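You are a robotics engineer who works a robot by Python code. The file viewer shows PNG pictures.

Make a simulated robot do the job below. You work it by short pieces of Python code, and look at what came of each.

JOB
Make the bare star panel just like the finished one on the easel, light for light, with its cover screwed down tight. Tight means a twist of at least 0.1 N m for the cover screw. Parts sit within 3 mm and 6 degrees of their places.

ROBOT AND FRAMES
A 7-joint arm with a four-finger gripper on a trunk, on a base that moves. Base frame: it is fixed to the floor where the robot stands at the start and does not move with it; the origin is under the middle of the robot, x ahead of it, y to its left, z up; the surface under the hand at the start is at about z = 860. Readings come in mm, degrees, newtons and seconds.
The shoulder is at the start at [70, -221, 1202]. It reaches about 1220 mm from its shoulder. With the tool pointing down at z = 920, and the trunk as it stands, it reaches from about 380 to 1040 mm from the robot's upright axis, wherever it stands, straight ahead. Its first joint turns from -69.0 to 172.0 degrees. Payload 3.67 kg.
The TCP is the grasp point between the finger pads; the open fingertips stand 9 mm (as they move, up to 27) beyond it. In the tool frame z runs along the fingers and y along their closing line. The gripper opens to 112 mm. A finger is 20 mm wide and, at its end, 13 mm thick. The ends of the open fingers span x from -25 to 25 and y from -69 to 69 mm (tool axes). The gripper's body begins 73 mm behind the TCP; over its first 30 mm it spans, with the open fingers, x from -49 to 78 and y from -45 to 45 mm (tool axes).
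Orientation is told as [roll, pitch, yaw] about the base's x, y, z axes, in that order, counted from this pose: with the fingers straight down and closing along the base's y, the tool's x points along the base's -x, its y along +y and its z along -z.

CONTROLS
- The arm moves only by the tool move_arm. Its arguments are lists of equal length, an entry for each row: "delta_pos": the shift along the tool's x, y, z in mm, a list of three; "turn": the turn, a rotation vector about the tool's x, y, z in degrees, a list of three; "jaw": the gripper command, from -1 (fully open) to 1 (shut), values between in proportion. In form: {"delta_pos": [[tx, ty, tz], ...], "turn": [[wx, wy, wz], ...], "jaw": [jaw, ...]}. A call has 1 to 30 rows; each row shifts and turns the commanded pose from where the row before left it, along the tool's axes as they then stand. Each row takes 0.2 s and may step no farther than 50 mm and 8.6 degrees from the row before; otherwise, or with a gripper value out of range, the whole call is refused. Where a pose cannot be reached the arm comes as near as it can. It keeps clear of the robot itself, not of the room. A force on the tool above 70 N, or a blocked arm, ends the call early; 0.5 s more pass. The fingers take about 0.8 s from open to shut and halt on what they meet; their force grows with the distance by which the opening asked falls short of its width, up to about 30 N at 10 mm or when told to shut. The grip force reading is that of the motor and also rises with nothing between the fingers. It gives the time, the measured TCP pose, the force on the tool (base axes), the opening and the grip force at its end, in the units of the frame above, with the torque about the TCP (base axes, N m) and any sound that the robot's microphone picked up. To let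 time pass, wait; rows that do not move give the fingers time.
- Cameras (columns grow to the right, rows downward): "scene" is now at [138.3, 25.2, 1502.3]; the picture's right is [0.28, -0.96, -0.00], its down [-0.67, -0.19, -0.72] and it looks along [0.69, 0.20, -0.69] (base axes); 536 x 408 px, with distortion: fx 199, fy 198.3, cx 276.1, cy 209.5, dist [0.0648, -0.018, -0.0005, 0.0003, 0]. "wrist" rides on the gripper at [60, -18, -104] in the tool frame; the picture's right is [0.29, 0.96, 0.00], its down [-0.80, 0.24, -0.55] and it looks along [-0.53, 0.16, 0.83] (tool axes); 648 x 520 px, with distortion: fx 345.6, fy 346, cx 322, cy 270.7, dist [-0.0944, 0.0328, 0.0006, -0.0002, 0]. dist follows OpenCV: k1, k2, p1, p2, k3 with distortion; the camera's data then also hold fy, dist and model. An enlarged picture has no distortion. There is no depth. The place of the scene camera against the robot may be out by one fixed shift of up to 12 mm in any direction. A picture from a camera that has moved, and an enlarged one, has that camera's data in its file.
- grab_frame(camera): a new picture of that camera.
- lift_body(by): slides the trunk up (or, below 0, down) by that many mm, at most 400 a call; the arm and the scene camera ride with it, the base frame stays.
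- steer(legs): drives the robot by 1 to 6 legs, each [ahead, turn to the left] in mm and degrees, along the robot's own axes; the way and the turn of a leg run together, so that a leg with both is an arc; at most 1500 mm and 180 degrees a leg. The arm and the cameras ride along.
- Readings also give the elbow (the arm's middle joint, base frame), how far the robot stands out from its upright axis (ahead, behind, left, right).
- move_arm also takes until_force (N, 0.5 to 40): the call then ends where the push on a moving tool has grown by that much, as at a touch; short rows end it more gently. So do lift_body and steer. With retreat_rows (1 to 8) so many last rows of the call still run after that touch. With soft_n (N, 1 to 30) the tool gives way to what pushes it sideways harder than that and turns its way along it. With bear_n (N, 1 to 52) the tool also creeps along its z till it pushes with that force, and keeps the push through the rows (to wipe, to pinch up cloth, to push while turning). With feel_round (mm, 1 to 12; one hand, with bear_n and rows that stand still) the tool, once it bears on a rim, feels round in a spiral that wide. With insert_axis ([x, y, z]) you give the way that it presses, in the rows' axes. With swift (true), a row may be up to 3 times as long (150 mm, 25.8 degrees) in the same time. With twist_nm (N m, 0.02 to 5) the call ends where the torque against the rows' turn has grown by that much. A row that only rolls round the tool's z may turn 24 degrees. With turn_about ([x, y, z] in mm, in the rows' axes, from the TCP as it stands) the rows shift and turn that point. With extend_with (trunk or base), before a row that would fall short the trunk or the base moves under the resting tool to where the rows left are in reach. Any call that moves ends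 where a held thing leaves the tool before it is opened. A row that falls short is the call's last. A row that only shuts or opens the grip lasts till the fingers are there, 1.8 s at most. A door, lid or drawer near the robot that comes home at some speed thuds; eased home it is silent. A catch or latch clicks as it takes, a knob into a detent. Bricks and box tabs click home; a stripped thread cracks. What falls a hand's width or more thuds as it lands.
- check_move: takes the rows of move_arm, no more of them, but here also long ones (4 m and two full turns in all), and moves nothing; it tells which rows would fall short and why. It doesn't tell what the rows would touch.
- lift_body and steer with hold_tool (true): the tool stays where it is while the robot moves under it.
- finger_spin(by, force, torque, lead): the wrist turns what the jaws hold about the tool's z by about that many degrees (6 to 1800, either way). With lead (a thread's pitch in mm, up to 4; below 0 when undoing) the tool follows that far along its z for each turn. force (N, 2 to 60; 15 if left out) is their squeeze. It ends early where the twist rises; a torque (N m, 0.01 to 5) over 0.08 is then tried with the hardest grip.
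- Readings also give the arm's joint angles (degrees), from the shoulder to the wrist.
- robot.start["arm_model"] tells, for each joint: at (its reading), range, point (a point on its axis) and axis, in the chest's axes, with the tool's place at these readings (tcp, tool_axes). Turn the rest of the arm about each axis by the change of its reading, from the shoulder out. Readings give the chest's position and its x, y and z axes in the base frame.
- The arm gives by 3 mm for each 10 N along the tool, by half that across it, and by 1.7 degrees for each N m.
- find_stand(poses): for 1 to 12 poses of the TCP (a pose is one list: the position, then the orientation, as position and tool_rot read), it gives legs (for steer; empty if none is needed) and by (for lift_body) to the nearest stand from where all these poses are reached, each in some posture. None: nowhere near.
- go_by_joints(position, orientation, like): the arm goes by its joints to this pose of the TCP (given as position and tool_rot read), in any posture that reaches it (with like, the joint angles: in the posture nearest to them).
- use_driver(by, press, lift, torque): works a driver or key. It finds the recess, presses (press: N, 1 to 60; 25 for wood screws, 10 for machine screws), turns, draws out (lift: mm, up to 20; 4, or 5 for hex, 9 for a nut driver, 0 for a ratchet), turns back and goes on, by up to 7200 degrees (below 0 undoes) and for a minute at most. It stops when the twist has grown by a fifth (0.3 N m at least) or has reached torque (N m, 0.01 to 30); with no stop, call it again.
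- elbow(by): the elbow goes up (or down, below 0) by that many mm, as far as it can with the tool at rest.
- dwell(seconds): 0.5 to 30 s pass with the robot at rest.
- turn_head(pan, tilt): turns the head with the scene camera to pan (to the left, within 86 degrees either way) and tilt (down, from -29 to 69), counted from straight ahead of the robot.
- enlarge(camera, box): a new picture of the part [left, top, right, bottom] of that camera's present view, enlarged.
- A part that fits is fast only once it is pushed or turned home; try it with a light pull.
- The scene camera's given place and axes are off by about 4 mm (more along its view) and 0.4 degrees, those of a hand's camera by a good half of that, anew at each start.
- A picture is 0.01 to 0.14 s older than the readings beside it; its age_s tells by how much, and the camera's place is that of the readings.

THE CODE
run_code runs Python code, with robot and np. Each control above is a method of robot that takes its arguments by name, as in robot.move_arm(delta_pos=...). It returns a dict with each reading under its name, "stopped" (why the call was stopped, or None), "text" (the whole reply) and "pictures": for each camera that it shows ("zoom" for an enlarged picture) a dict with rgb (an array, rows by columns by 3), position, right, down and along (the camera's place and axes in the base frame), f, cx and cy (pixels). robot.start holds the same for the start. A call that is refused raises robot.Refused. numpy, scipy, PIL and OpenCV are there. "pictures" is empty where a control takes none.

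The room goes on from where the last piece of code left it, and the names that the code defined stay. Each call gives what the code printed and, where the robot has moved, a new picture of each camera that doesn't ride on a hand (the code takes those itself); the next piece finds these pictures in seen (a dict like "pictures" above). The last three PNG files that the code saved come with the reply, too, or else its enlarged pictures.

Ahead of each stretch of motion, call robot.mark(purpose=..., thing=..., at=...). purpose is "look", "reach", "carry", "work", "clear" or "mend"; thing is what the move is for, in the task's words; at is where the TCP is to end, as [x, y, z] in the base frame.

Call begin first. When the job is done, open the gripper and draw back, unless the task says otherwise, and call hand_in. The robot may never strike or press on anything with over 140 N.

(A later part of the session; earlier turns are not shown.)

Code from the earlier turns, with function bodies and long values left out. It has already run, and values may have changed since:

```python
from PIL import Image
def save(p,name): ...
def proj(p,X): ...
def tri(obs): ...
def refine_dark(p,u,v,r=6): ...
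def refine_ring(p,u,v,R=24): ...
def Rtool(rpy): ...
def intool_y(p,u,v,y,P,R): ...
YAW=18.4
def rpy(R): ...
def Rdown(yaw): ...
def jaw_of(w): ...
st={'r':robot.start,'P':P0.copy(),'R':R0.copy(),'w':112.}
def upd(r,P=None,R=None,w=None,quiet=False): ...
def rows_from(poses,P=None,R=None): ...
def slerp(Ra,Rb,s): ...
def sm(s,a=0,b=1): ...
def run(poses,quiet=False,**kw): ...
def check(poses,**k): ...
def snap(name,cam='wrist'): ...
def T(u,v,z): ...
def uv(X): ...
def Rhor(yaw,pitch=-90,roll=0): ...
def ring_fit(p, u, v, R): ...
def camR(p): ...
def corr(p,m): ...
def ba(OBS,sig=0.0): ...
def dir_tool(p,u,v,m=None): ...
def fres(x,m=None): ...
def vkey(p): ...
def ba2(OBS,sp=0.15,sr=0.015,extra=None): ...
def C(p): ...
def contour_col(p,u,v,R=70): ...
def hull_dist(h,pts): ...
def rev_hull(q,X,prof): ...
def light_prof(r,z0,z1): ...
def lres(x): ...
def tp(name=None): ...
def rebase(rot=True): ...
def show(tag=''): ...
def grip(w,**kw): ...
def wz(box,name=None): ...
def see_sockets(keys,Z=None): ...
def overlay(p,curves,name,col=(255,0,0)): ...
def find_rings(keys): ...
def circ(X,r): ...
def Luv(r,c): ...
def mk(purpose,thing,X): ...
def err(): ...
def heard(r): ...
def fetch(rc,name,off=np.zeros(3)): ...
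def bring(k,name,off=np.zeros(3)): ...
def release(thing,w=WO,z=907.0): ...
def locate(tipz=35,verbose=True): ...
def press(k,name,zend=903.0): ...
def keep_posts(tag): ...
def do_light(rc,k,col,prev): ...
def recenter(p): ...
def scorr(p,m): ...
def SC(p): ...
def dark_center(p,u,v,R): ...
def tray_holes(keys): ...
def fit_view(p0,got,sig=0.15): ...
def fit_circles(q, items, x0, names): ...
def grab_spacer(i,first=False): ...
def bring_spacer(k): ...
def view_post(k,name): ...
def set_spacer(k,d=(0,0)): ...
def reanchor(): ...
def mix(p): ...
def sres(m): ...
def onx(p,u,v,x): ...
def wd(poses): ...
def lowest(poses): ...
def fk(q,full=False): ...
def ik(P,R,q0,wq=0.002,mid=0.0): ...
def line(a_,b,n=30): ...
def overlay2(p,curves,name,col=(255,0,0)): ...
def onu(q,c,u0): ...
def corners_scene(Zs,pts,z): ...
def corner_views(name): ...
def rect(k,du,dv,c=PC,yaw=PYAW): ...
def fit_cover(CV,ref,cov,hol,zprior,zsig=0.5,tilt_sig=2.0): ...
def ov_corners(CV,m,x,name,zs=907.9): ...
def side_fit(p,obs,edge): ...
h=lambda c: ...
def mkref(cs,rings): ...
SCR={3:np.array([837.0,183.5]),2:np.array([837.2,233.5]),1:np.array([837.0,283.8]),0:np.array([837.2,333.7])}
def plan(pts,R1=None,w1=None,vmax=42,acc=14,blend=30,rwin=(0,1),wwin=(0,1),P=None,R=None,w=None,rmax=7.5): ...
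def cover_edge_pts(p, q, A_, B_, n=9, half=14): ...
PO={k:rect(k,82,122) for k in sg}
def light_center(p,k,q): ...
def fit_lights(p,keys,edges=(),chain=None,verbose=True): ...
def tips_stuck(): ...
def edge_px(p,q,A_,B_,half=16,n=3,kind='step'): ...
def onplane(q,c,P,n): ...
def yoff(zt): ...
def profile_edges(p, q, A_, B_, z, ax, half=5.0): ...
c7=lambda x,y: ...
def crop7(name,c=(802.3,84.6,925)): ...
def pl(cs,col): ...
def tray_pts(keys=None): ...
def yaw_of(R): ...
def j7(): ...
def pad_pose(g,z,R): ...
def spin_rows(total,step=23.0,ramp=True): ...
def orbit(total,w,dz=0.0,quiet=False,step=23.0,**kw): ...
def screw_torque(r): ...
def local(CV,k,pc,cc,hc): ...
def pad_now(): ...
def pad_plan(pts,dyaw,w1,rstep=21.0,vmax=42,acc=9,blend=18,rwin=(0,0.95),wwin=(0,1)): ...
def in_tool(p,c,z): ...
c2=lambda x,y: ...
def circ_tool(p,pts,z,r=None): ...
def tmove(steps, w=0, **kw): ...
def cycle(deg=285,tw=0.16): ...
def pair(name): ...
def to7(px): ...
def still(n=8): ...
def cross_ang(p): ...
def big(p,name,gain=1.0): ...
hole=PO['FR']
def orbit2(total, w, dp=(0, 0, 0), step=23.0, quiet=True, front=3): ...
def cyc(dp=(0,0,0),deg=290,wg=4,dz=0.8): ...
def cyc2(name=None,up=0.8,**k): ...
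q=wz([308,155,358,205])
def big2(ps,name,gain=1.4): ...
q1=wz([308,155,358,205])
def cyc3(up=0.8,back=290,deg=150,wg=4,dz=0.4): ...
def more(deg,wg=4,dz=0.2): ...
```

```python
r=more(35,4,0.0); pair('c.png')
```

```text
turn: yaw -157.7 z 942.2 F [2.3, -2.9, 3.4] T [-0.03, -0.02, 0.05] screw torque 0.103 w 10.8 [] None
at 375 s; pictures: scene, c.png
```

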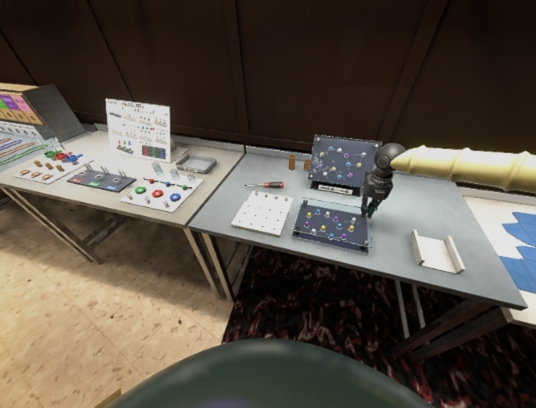

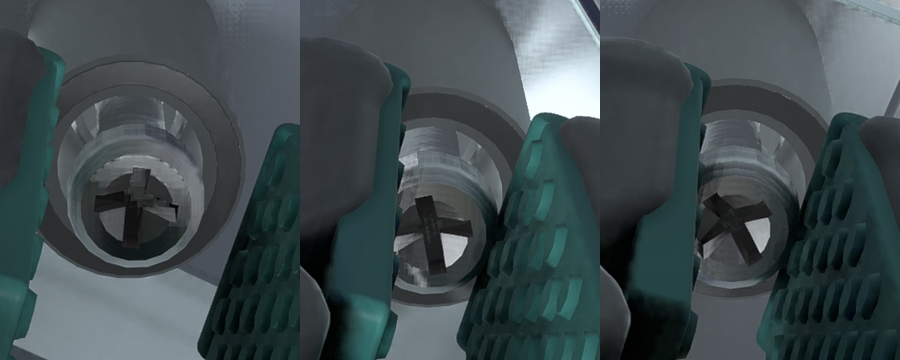

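```python
mk('clear','cover screw',st['P'])
r=grip(20); print(r.get('mean force'))
FRV=wz([308,155,358,215]); 
reanchor(); st['P'][2]=942.4
g=SCR[0]; pp=uv(pad_now())
dy=(YAW-yaw_of(st['R']))%360; print(dy,pp)
ps=pad_plan([T(pp[0],pp[1],970),T(*g,970),T(*g,934)],dy,20,rwin=(0.08,0.92)); print(len(ps))
mk('reach','cover screw',pad_pose(g,915.6,Rdown(YAW)))
r=run(ps,swift=True); print(r['joint angles'])
q=wz([312,138,352,192]); big(q,'b.png')
ps=crop7('d.png',(*g,900))
P,Rt=tp(); S=SC(ps)
for nm,X in (('R x25',(24.8,10.5,27)),('L x25',(24.8,-10.7,27))):
    print(nm,np.round(to7(proj(S,P+Rt@np.array(X))),0))
print(uv(P),rpy(Rt))
DV2=[wz([200,230,440,400]),robot.grab_frame(camera='wrist')['pictures']['wrist']]; save(DV2[1],'a.png')
```

```text
t 375.7 pos [797.4, 99.7, 945.2] rot [0.2, -0.1, -157.9] F [-0.3, 0.1, -0.1] T [0.02, -0.03, -0.01] w 19.5 g 0.0 stop None | cmd [797.33 100.94 939.07]
[0.15, 0.14, -2.04]
176.29446835216692 [ 803.6  -155.3   942.37]
18
t 380.2 pos [701.8, 586.7, 935.1] rot [0.0, -0.2, 18.5] F [-0.4, 0.4, -0.6] T [0.0, -0.03, 0.01] w 19.5 g 0.0 stop None | cmd [703.3  585.64 934.  ]
[91.6, -15.7, 79.3, 42.3, 99.3, 83.5, -123.0]
R x25 [209. 677.]
L x25 [682. 764.]
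[850.51 335.36 934.68] [ 0.28 -0.09 18.64]
at 380 s; pictures: scene, b.png, d.png, a.png
```

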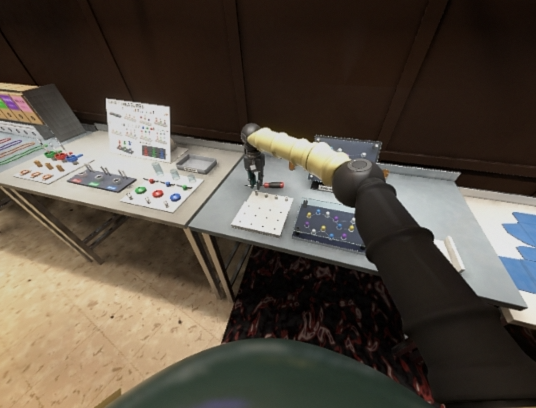

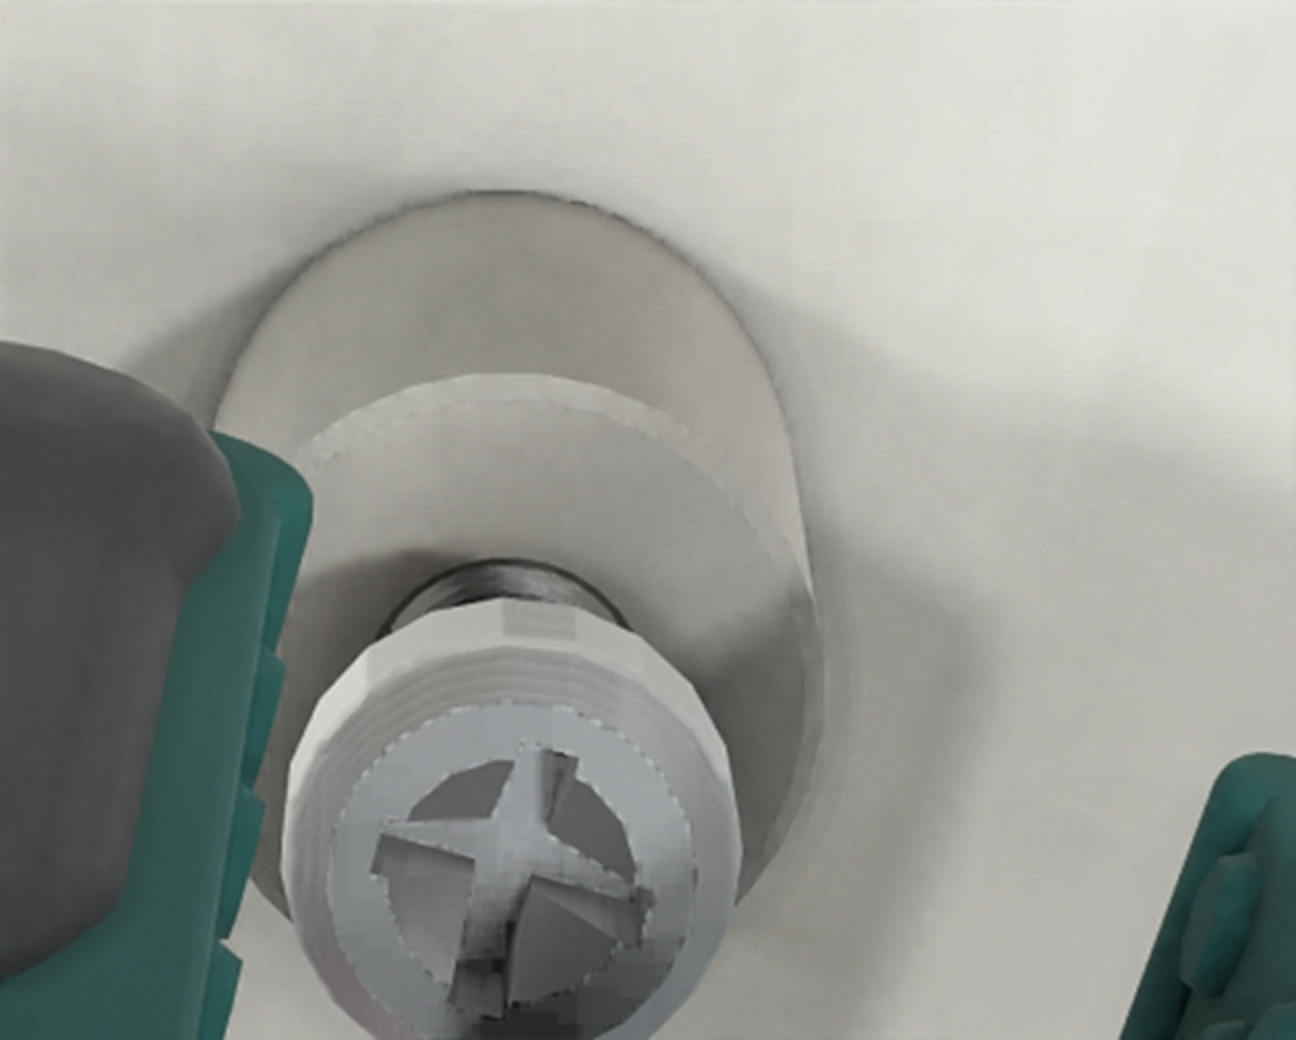

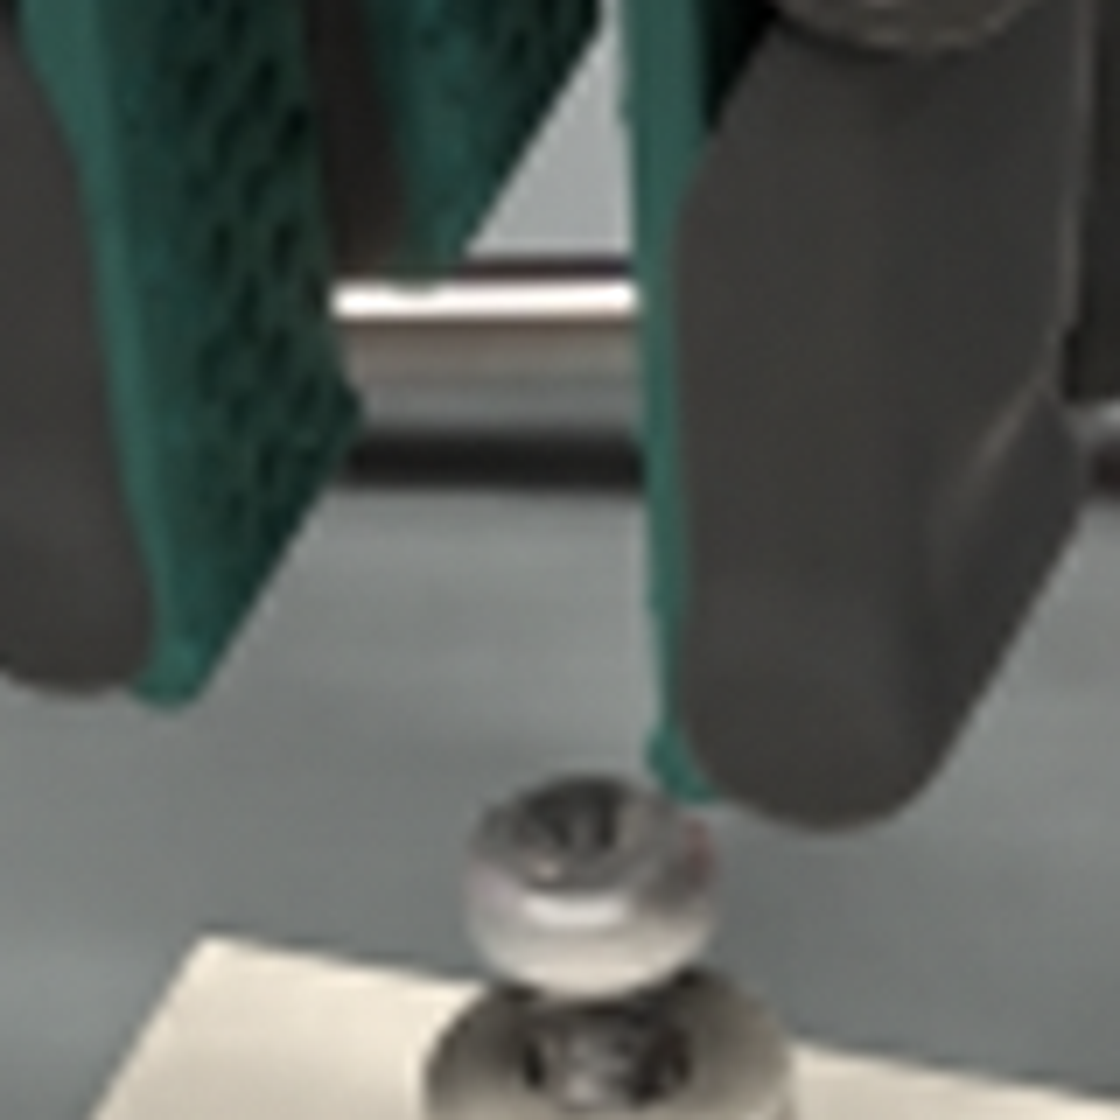

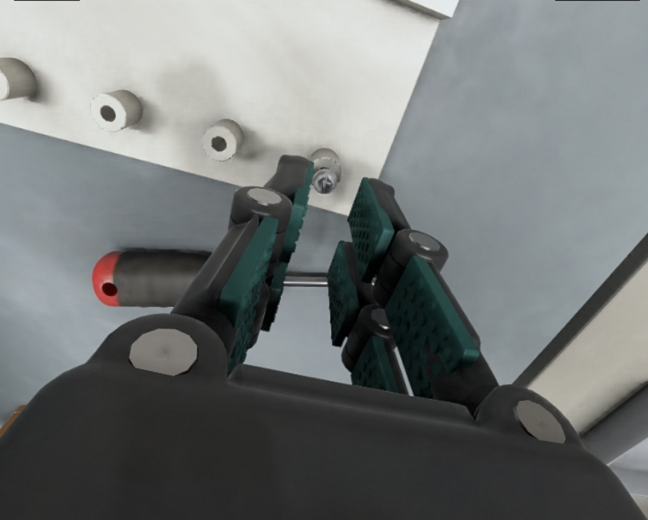

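```python
for z in (40,41,42,43):
    X=in_tool(q,c2(510,883),z); print(z,X.round(2),np.round(np.array(to7(proj(S,P+Rt@X)))+[-15,10],0))
print('holder',[(z,circ_tool(q,[c2(822,690),c2(510,374),c2(310,440),c2(700,450),c2(790,850)],z).round(2)) for z in (52,53,54)])
DV2.append(wz([80,225,230,335],'a.png'))
DV2.append(wz([0,50,280,200],'b.png'))
```

```text
40 [13.47 -2.26 40.  ] [591. 823.]
41 [13.14 -2.15 41.  ] [593. 836.]
42 [12.8  -2.04 42.  ] [595. 850.]
43 [12.47 -1.93 43.  ] [597. 863.]
holder [(52, array([13.57, -2.54,  8.14])), (53, array([13.26, -2.44,  8.2 ])), (54, array([12.95, -2.34,  8.25]))]
at 380 s; pictures: a.png, b.png
```

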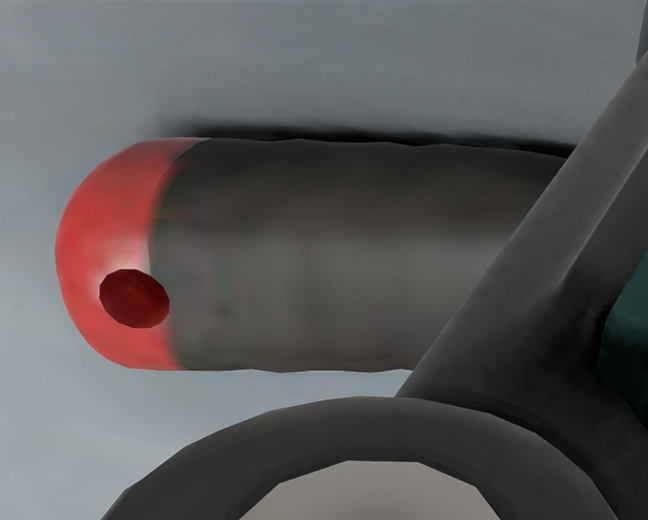

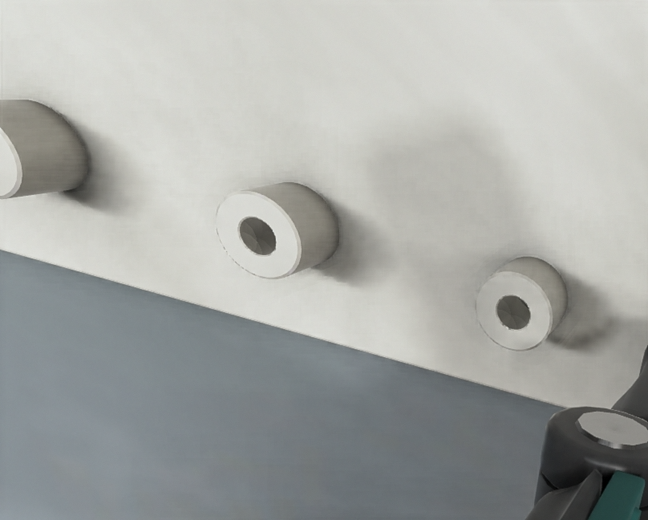

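```python
st['P']=T(*g,892.5)-st['R']@np.array([13.0,-2.1,41.3])
ps=plan([pad_pose(g,927,Rdown(YAW)),pad_pose(g,915.7,Rdown(YAW))],w1=17,vmax=7,acc=4,blend=5)
r=run(ps+[(ps[-1][0],ps[-1][1],w_) for w_ in (12,0)])
q=wz([308,155,358,215]); big(q,'a.png')
if 10<r['gripper_width']<11.5:
    pp=uv(pad_now())[:2]; hole=PO['NL']
    mk('carry','cover screw',pad_pose(hole,945,Rdown(YAW+22)))
    ps=pad_plan([T(*pp,990),T(*hole,990),T(*hole,976)],22,0,rstep=7,blend=14,rwin=(0.25,0.9)); print(len(ps))
    r=run(ps); print(r['joint angles'])
    q=wz([318,145,352,192]); big(q,'b.png',1.4)
    ps7=crop7('d.png',(*hole,925))
```

```text
t 382.4 pos [704.4, 584.8, 917.4] rot [0.1, -0.1, 18.5] F [0.3, -0.3, -0.1] T [0.02, -0.02, 0.02] w 11.0 g 29.7 stop None | cmd [703.3  585.64 915.7 ]
14
t 385.7 pos [592.8, 292.3, 976.4] rot [0.4, 0.0, 40.8] F [-0.7, -0.4, 0.8] T [0.01, -0.02, 0.03] w 10.4 g 29.6 stop None | cmd [590.64 296.05 976.  ]
[98.7, 21.0, 79.1, 105.6, 95.8, 80.0, -119.2]
at 386 s; pictures: scene, a.png, b.png, d.png
```

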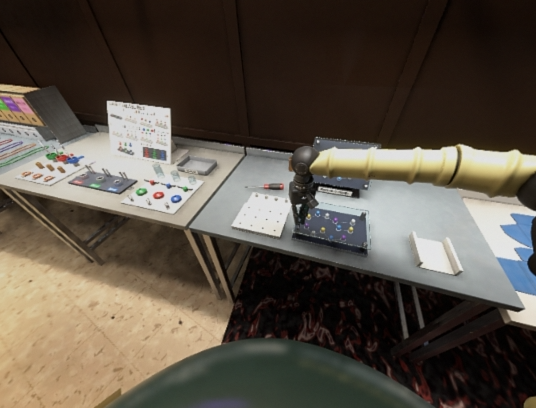

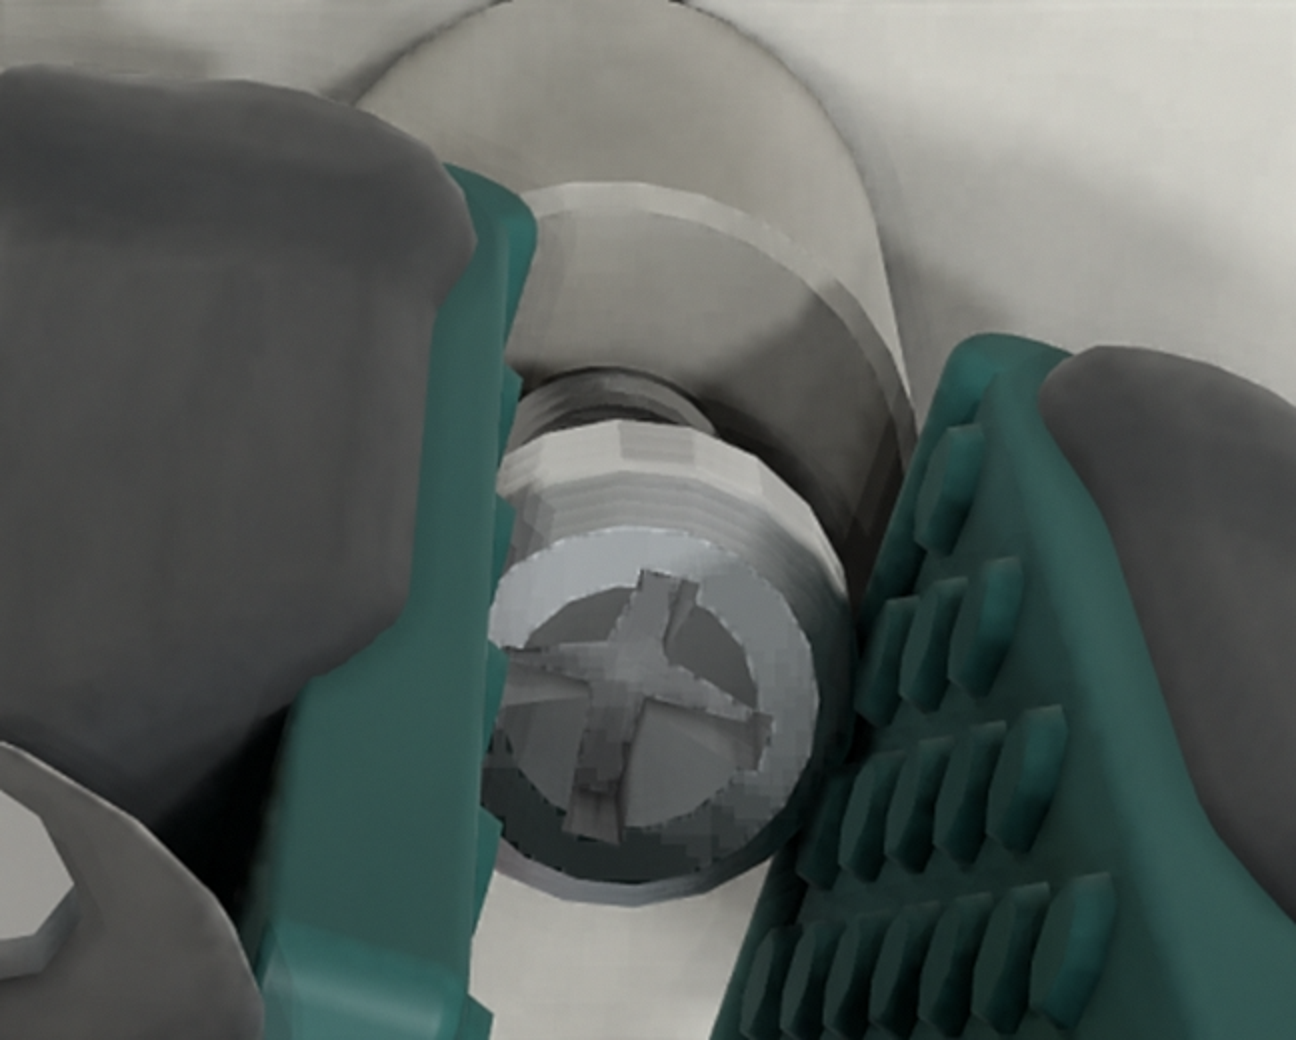

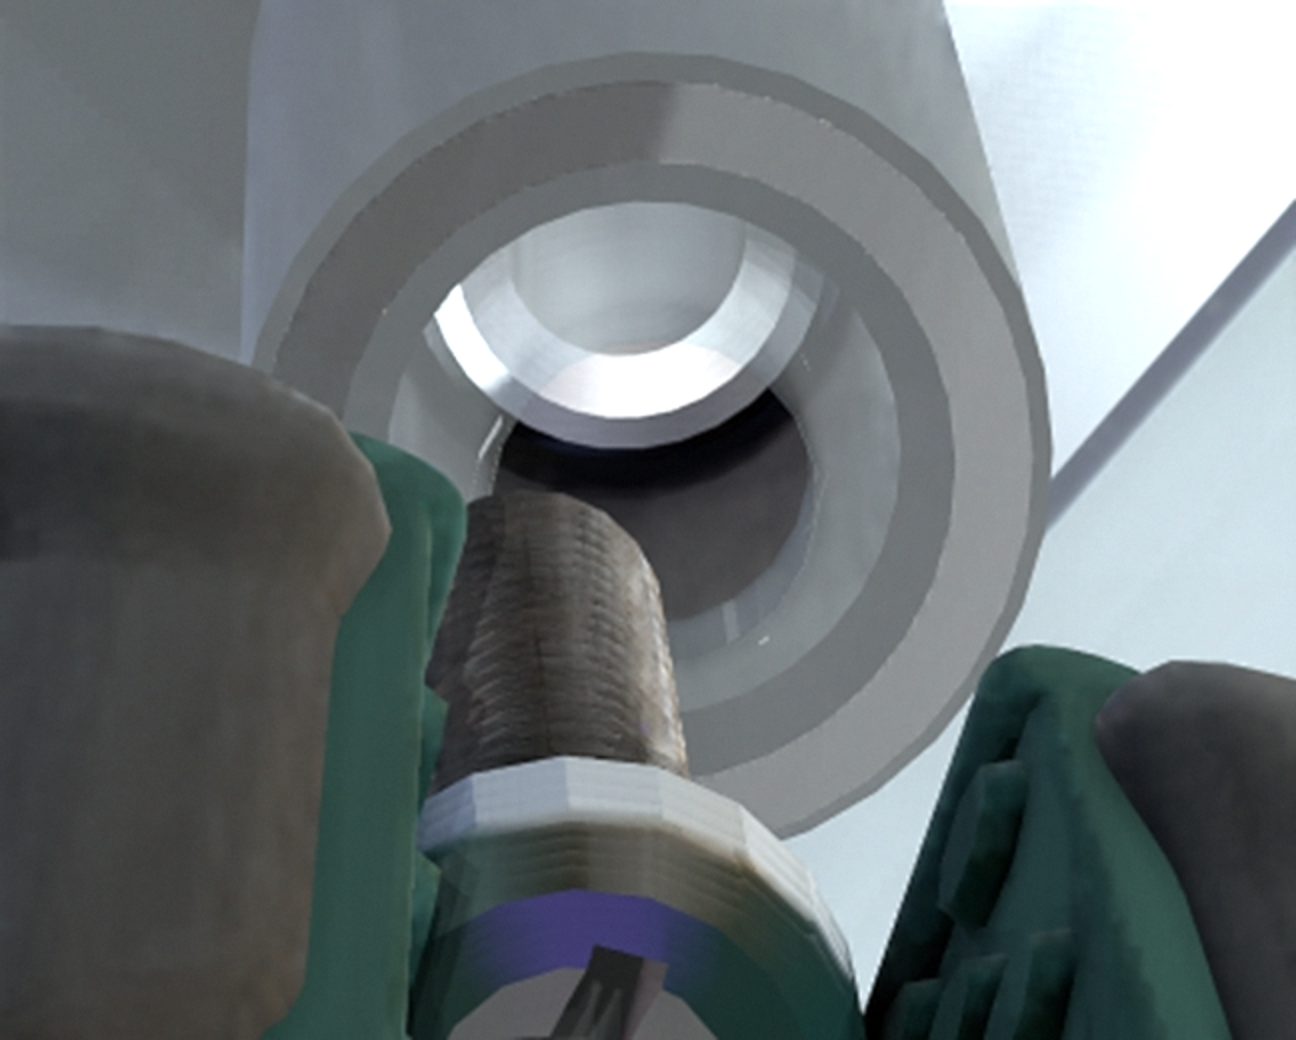

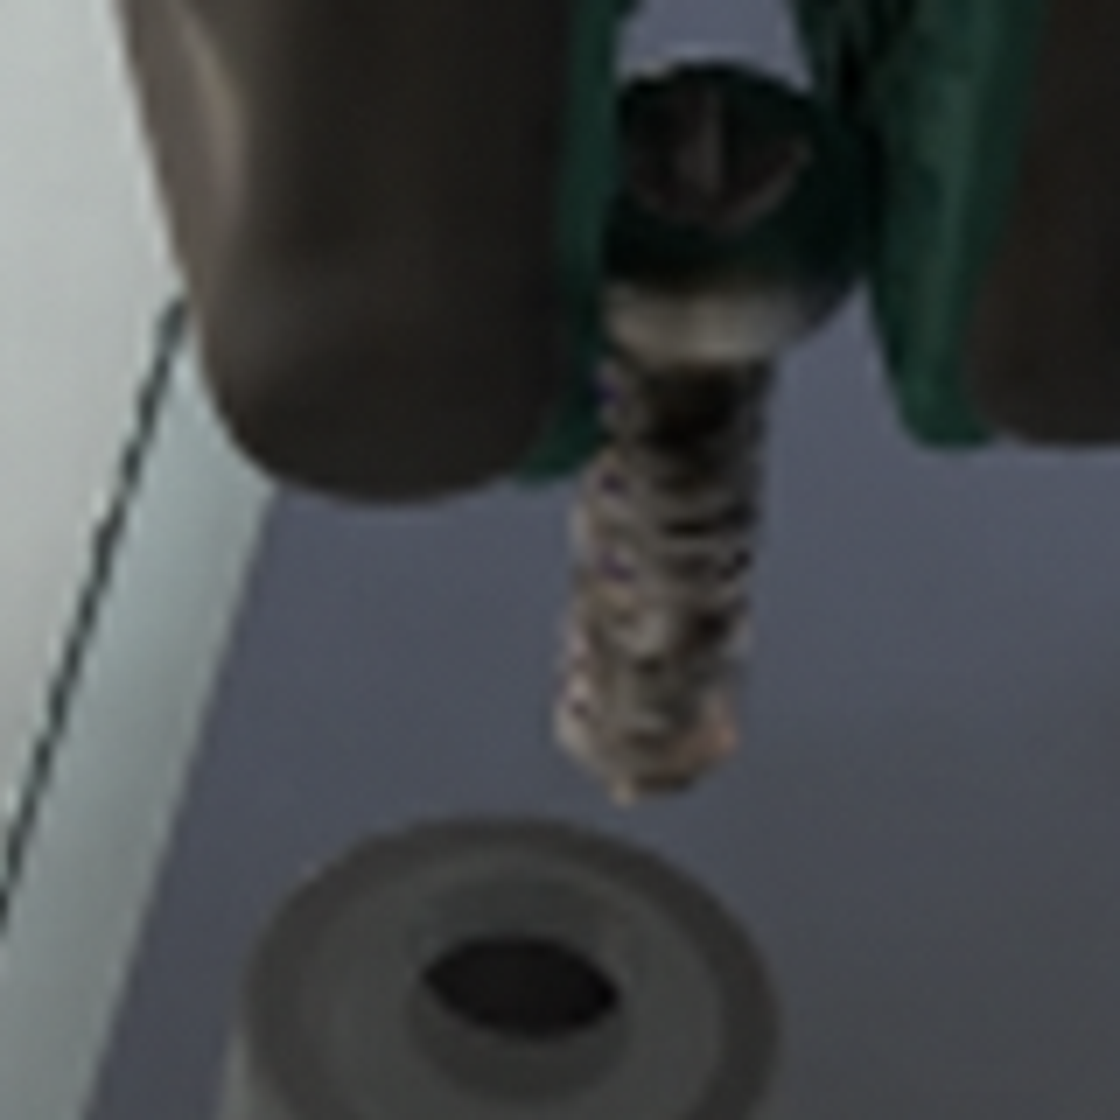

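```python
print('tip',circ_tool(q,[c2(535,490),c2(595,508),c2(645,555),c2(480,498)],54.3,r=2.9))
print('head',circ_tool(q,[c2(565,757),c2(660,767),c2(470,773),c2(742,805),c2(810,875)],27.0,r=5.35))
print('post',circ_tool(q,[c2(625,448),c2(437,315),c2(825,285),c2(500,405),c2(765,390)],84.7))
print('post hole',circ_tool(q,[c2(625,354),c2(513,265),c2(745,235),c2(555,332),c2(705,323)],85.5))
print('spacer',circ_tool(q,[c2(1053,460),c2(660,52),c2(255,350),c2(880,795),c2(935,165),c2(390,150)],67))
print('cover hole top',circ_tool(q,[c2(535,390),c2(650,343),c2(770,390),c2(812,480),c2(500,460)],62.5))
print('cover hole bottom',circ_tool(q,[c2(680,618),c2(750,585),c2(800,520)],66.5,r=3.6))
```

```text
tip [14.45 -0.08]
head [15.38 -0.07]
post [15.31  2.9   5.12]
post hole [15.32  2.91  2.99]
spacer [14.76  2.96  9.54]
cover hole top [15.43  2.74  3.65]
cover hole bottom [15.16  3.06]
at 386 s; pictures: none, as the robot has not moved
```

```python
sx,sy=0.8,2.95
steps=[[sx,sy,2.5],[sx,sy,6],[sx,sy,10],[sx,sy,14],[sx,sy,18.5],[sx,sy,23],[sx,sy,27],[sx,sy,29.5],[sx,sy,31],[sx,sy,31],[sx,sy,31]]
r=tmove(steps,until_force=6); print(r.get('mean force'),heard(r))
q=wz([308,155,358,205]); big(q,'b.png',1.4)
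```

```text
t 388.4 pos [590.8, 295.5, 948.3] rot [0.4, -0.1, 40.8] F [-0.2, 0.2, 0.4] T [0.0, -0.01, -0.03] w 10.4 g 30.1 stop stopped in row 11: the force on the tool changed by as much as was asked; the commanded pose now lies on the row's line, as far along as the tool got | cmd [590.8 295.5 948.3]
time_s: 388.4
position: [590.8, 295.5, 948.3]
tool_rot: [0.4, -0.1, 40.8]
wrist_force: [-0.2, 0.2, 0.4]
mean force: [1.11, 1.35, 0.22]
torque: [0.0, -0.01, -0.03]
gripper_width: 10.4
grasp_force: 30.1
joint angles: [97.2, 20.5, 77.6, 105.5, 93.9, 78.2, -118.6]
elbow: [652.7, -174.0, 1260.9]
joints allow a turn about the tool's z of: [290.0, -50.0]
trunk travel left (down, up): [-650.0, 190.0]
robot x, y, heading: [2.1, -1.9, 18.2]
stands out: [705.0, 280.0, 300.0, 447.0]
chest position: [0.4, -0.8, 1207.4]
chest axes: [[0.95, 0.3123, 0.0001], [-0.3123, 0.95, 0.0003], [0.0, -0.0003, 1.0]]
head pan, tilt: [16.1, 43.9]
stopped in row 11: the force on the tool changed by as much as was asked; the commanded pose now lies on the row's line, as far along as the tool got
[1.11, 1.35, 0.22] []
at 388 s; pictures: scene, b.png
```

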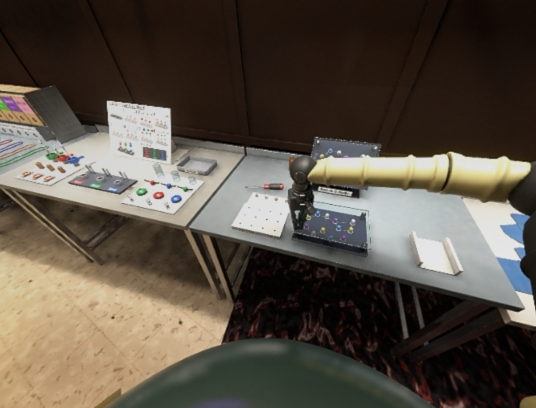

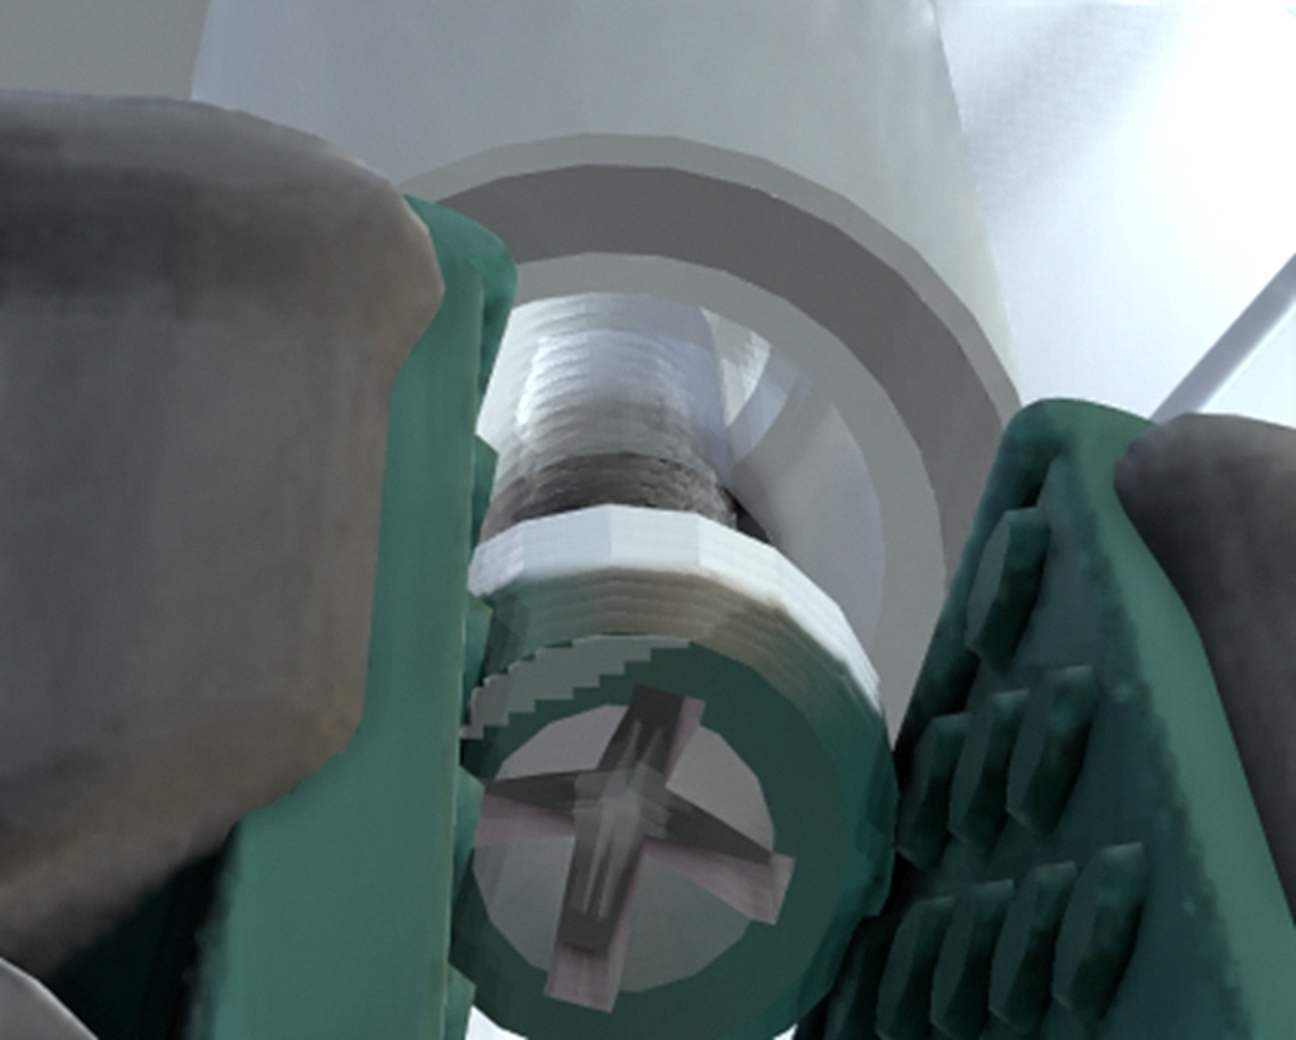

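```python
reanchor(); OFFX=15.3; print(uv(pad_now()))
mk('work','cover screw',st['P'])
r=tmove([[0,0,1.5],[0,0,1.5],[0,0,1.5]]); print(r['mean force'])
q=wz([308,155,358,205]); big(q,'b.png',1.4)
```

```text
[639.34  88.65 948.34]
t 389.1 pos [590.4, 295.9, 947.2] rot [0.4, 0.0, 40.8] F [-0.5, -1.6, -0.4] T [-0.04, 0.01, 0.0] w 10.4 g 30.1 stop None | cmd [590.25 295.95 946.9 ]
[-0.16, -0.82, 0.02]
at 389 s; pictures: scene, b.png
```

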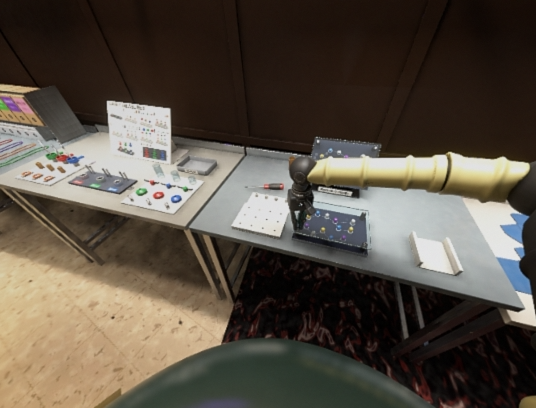

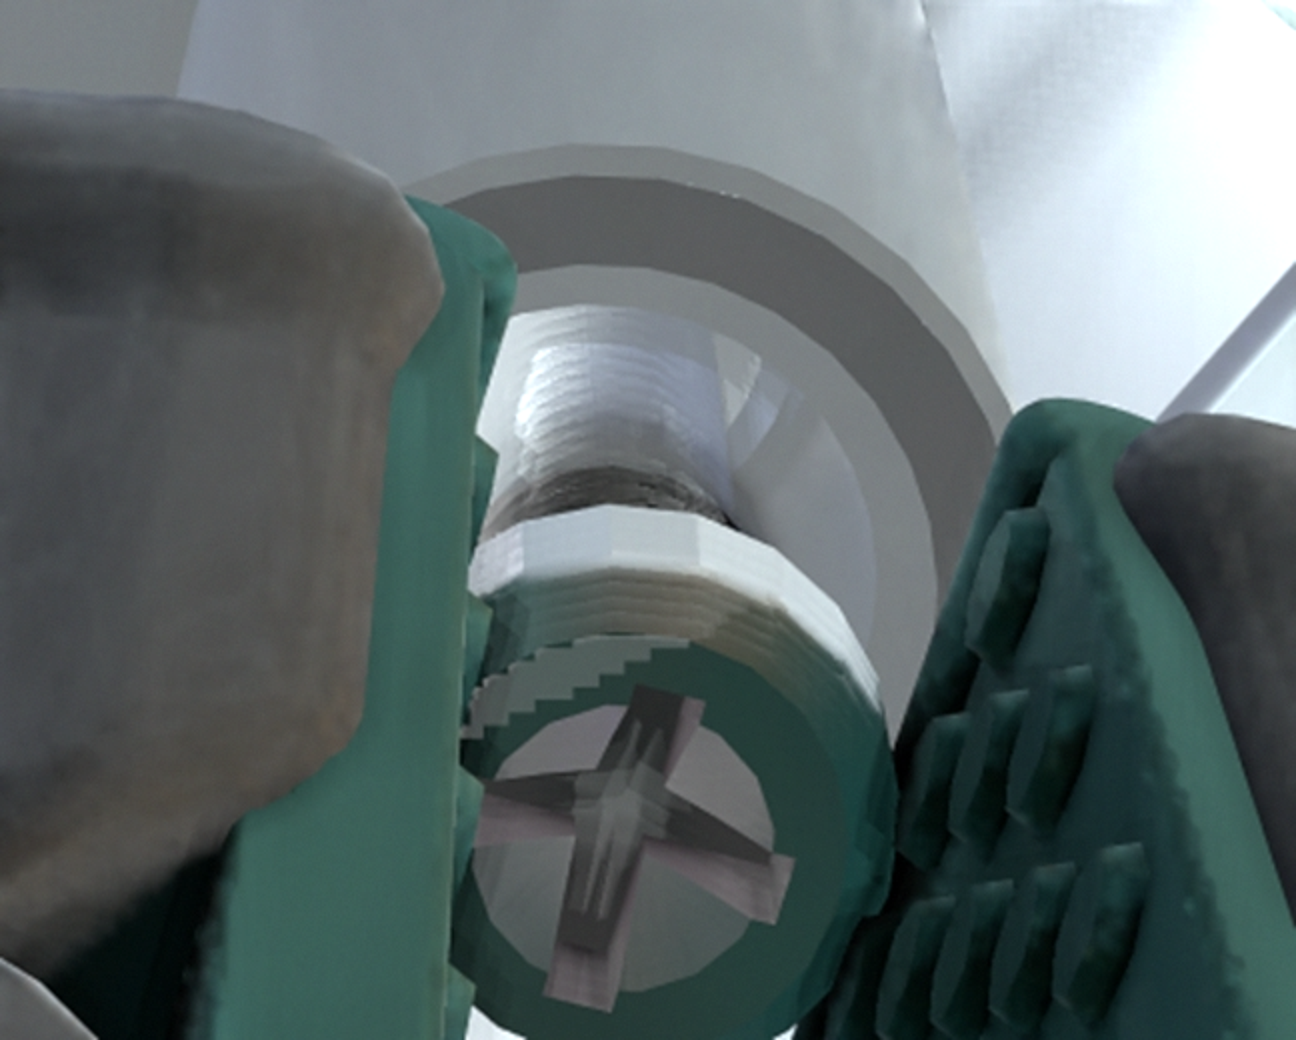

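```python
r=tmove([[0,-0.15,1.1],[0,-0.15,2.2],[0,-0.15,2.2],[0,-0.15,2.2],[0,-0.15,2.2]]); print(r['mean force'])
q=wz([308,155,358,205]); big(q,'b.png',1.4)
```

```text
t 390.2 pos [589.4, 295.3, 945.3] rot [0.4, -0.1, 40.8] F [0.6, 0.6, 2.0] T [0.02, 0.03, -0.01] w 10.4 g 30.0 stop None | cmd [590.34 295.85 944.7 ]
[0.01, 0.84, 1.69]
at 390 s; pictures: scene, b.png
```

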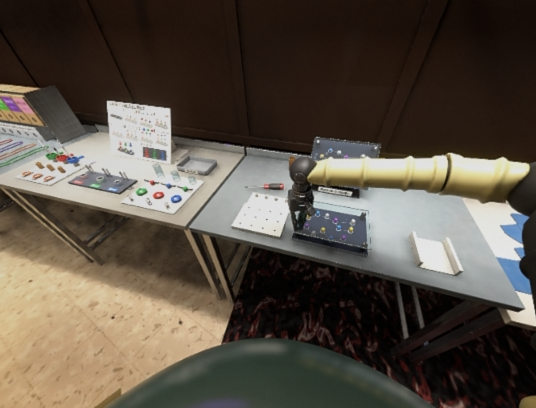

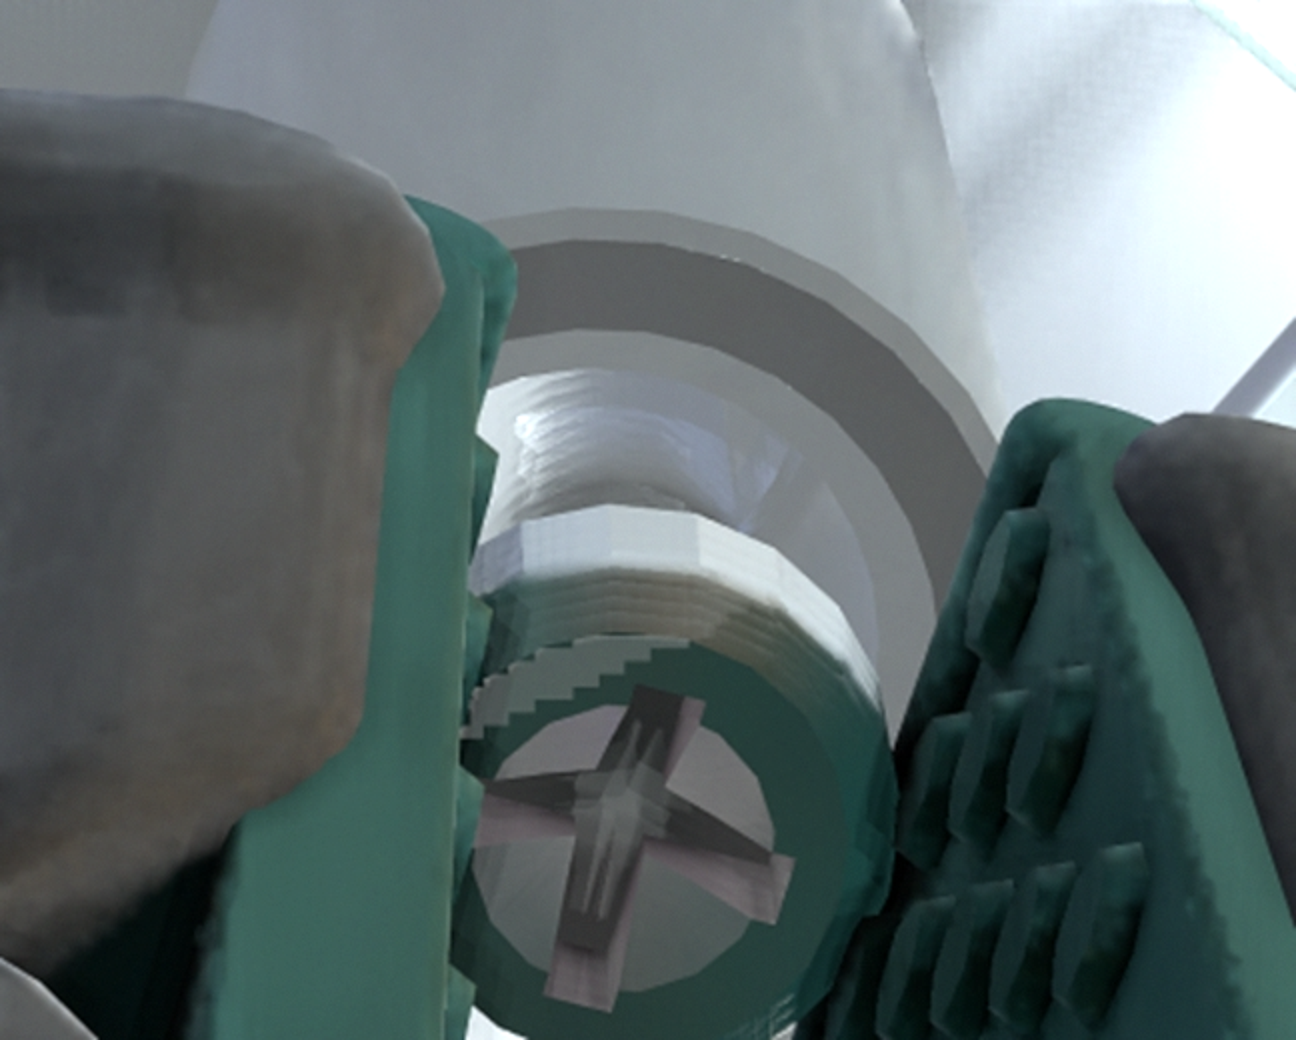

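```python
st['Vopen']=wz([290,130,380,230])
r=more(280,0,1.0); pair('c.png'); print(r['joint angles'])
q=wz([308,155,358,205]); big(q,'b.png',1.4)
```

```text
turn: yaw 120.8 z 943.1 F [1.0, 0.9, 3.6] T [-0.08, -0.06, 0.0] screw torque -0.02 w 10.4 [] None
[104.0, 17.6, 69.5, 107.1, 98.4, 70.6, 163.0]
at 393 s; pictures: scene, c.png, b.png
```

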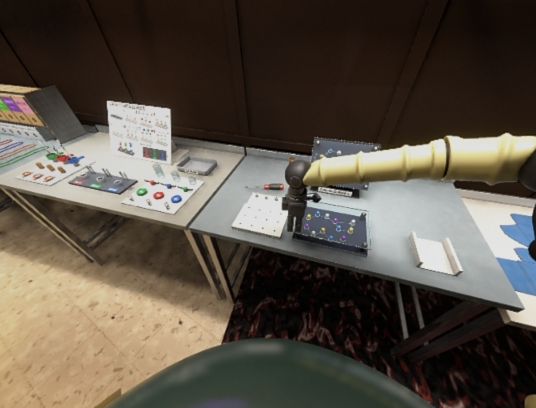

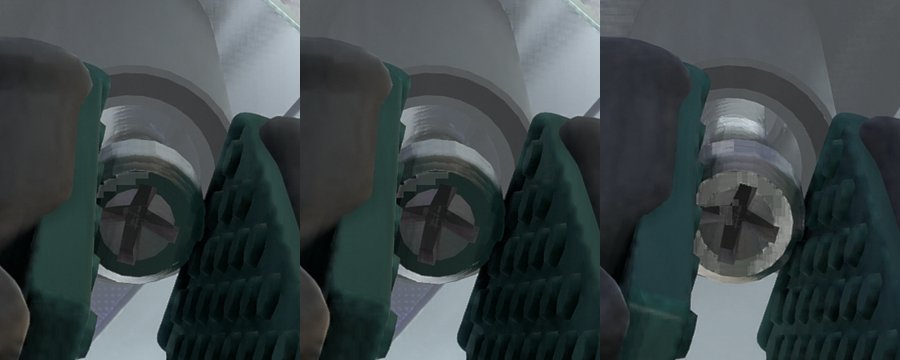

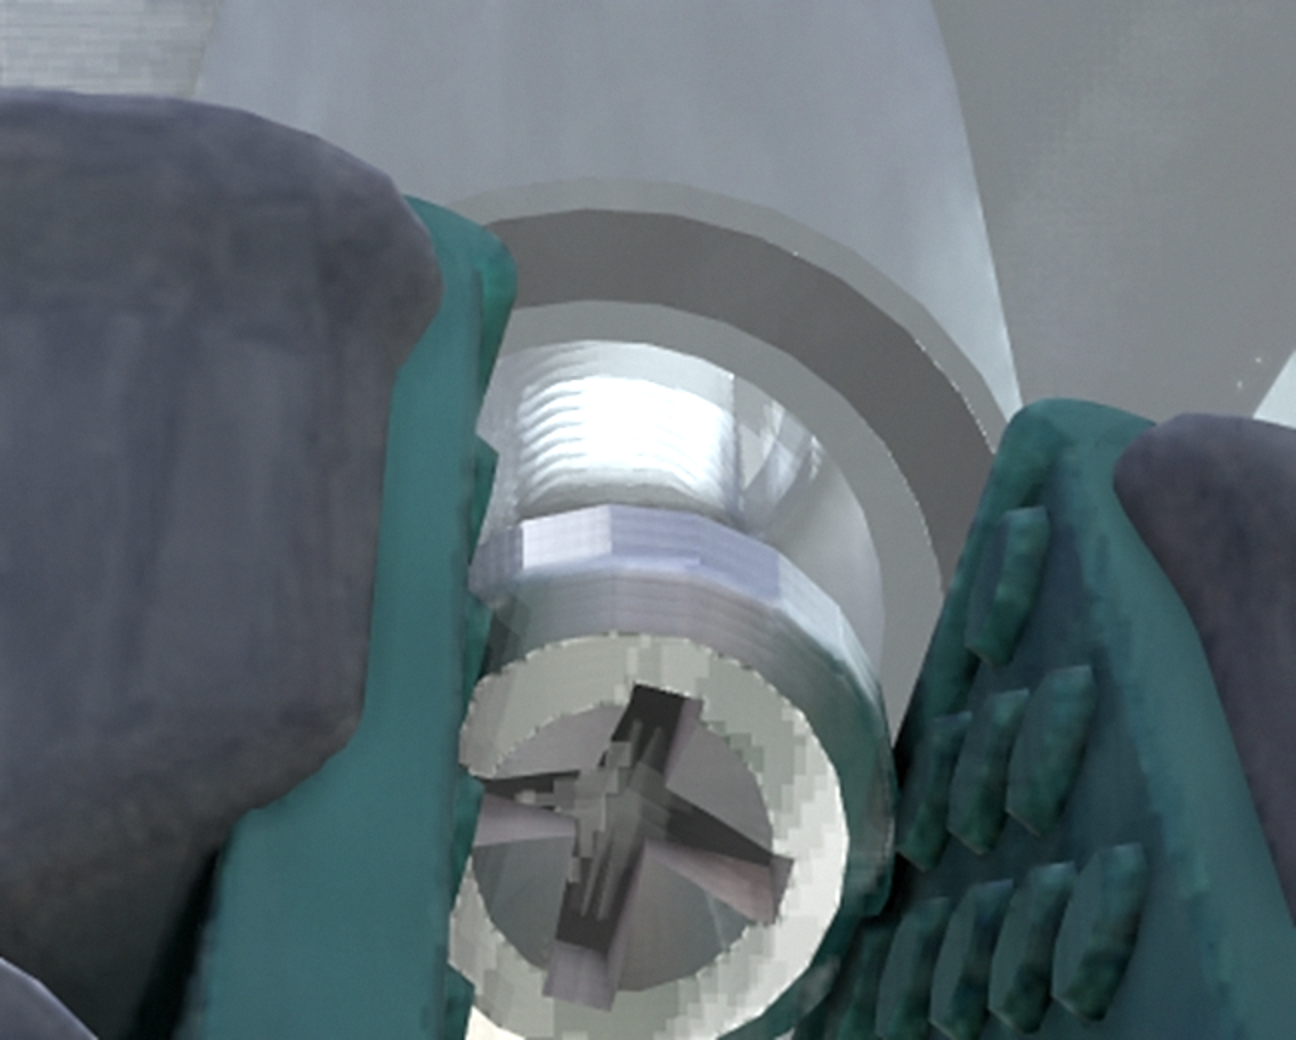

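```python
r=tmove([[0,0,-2.8]]*4); print(r['mean force'])
q2=wz([308,155,358,205]); big2([q,q2],'b.png')
```

```text
t 394.2 pos [570.5, 300.3, 943.1] rot [-0.2, -0.3, 120.7] F [1.0, -1.4, -5.0] T [0.0, 0.0, -0.04] w 10.4 g 29.8 stop None | cmd [570.93 298.96 946.57]
[0.4, -1.58, -4.48]
at 394 s; pictures: scene, b.png
```

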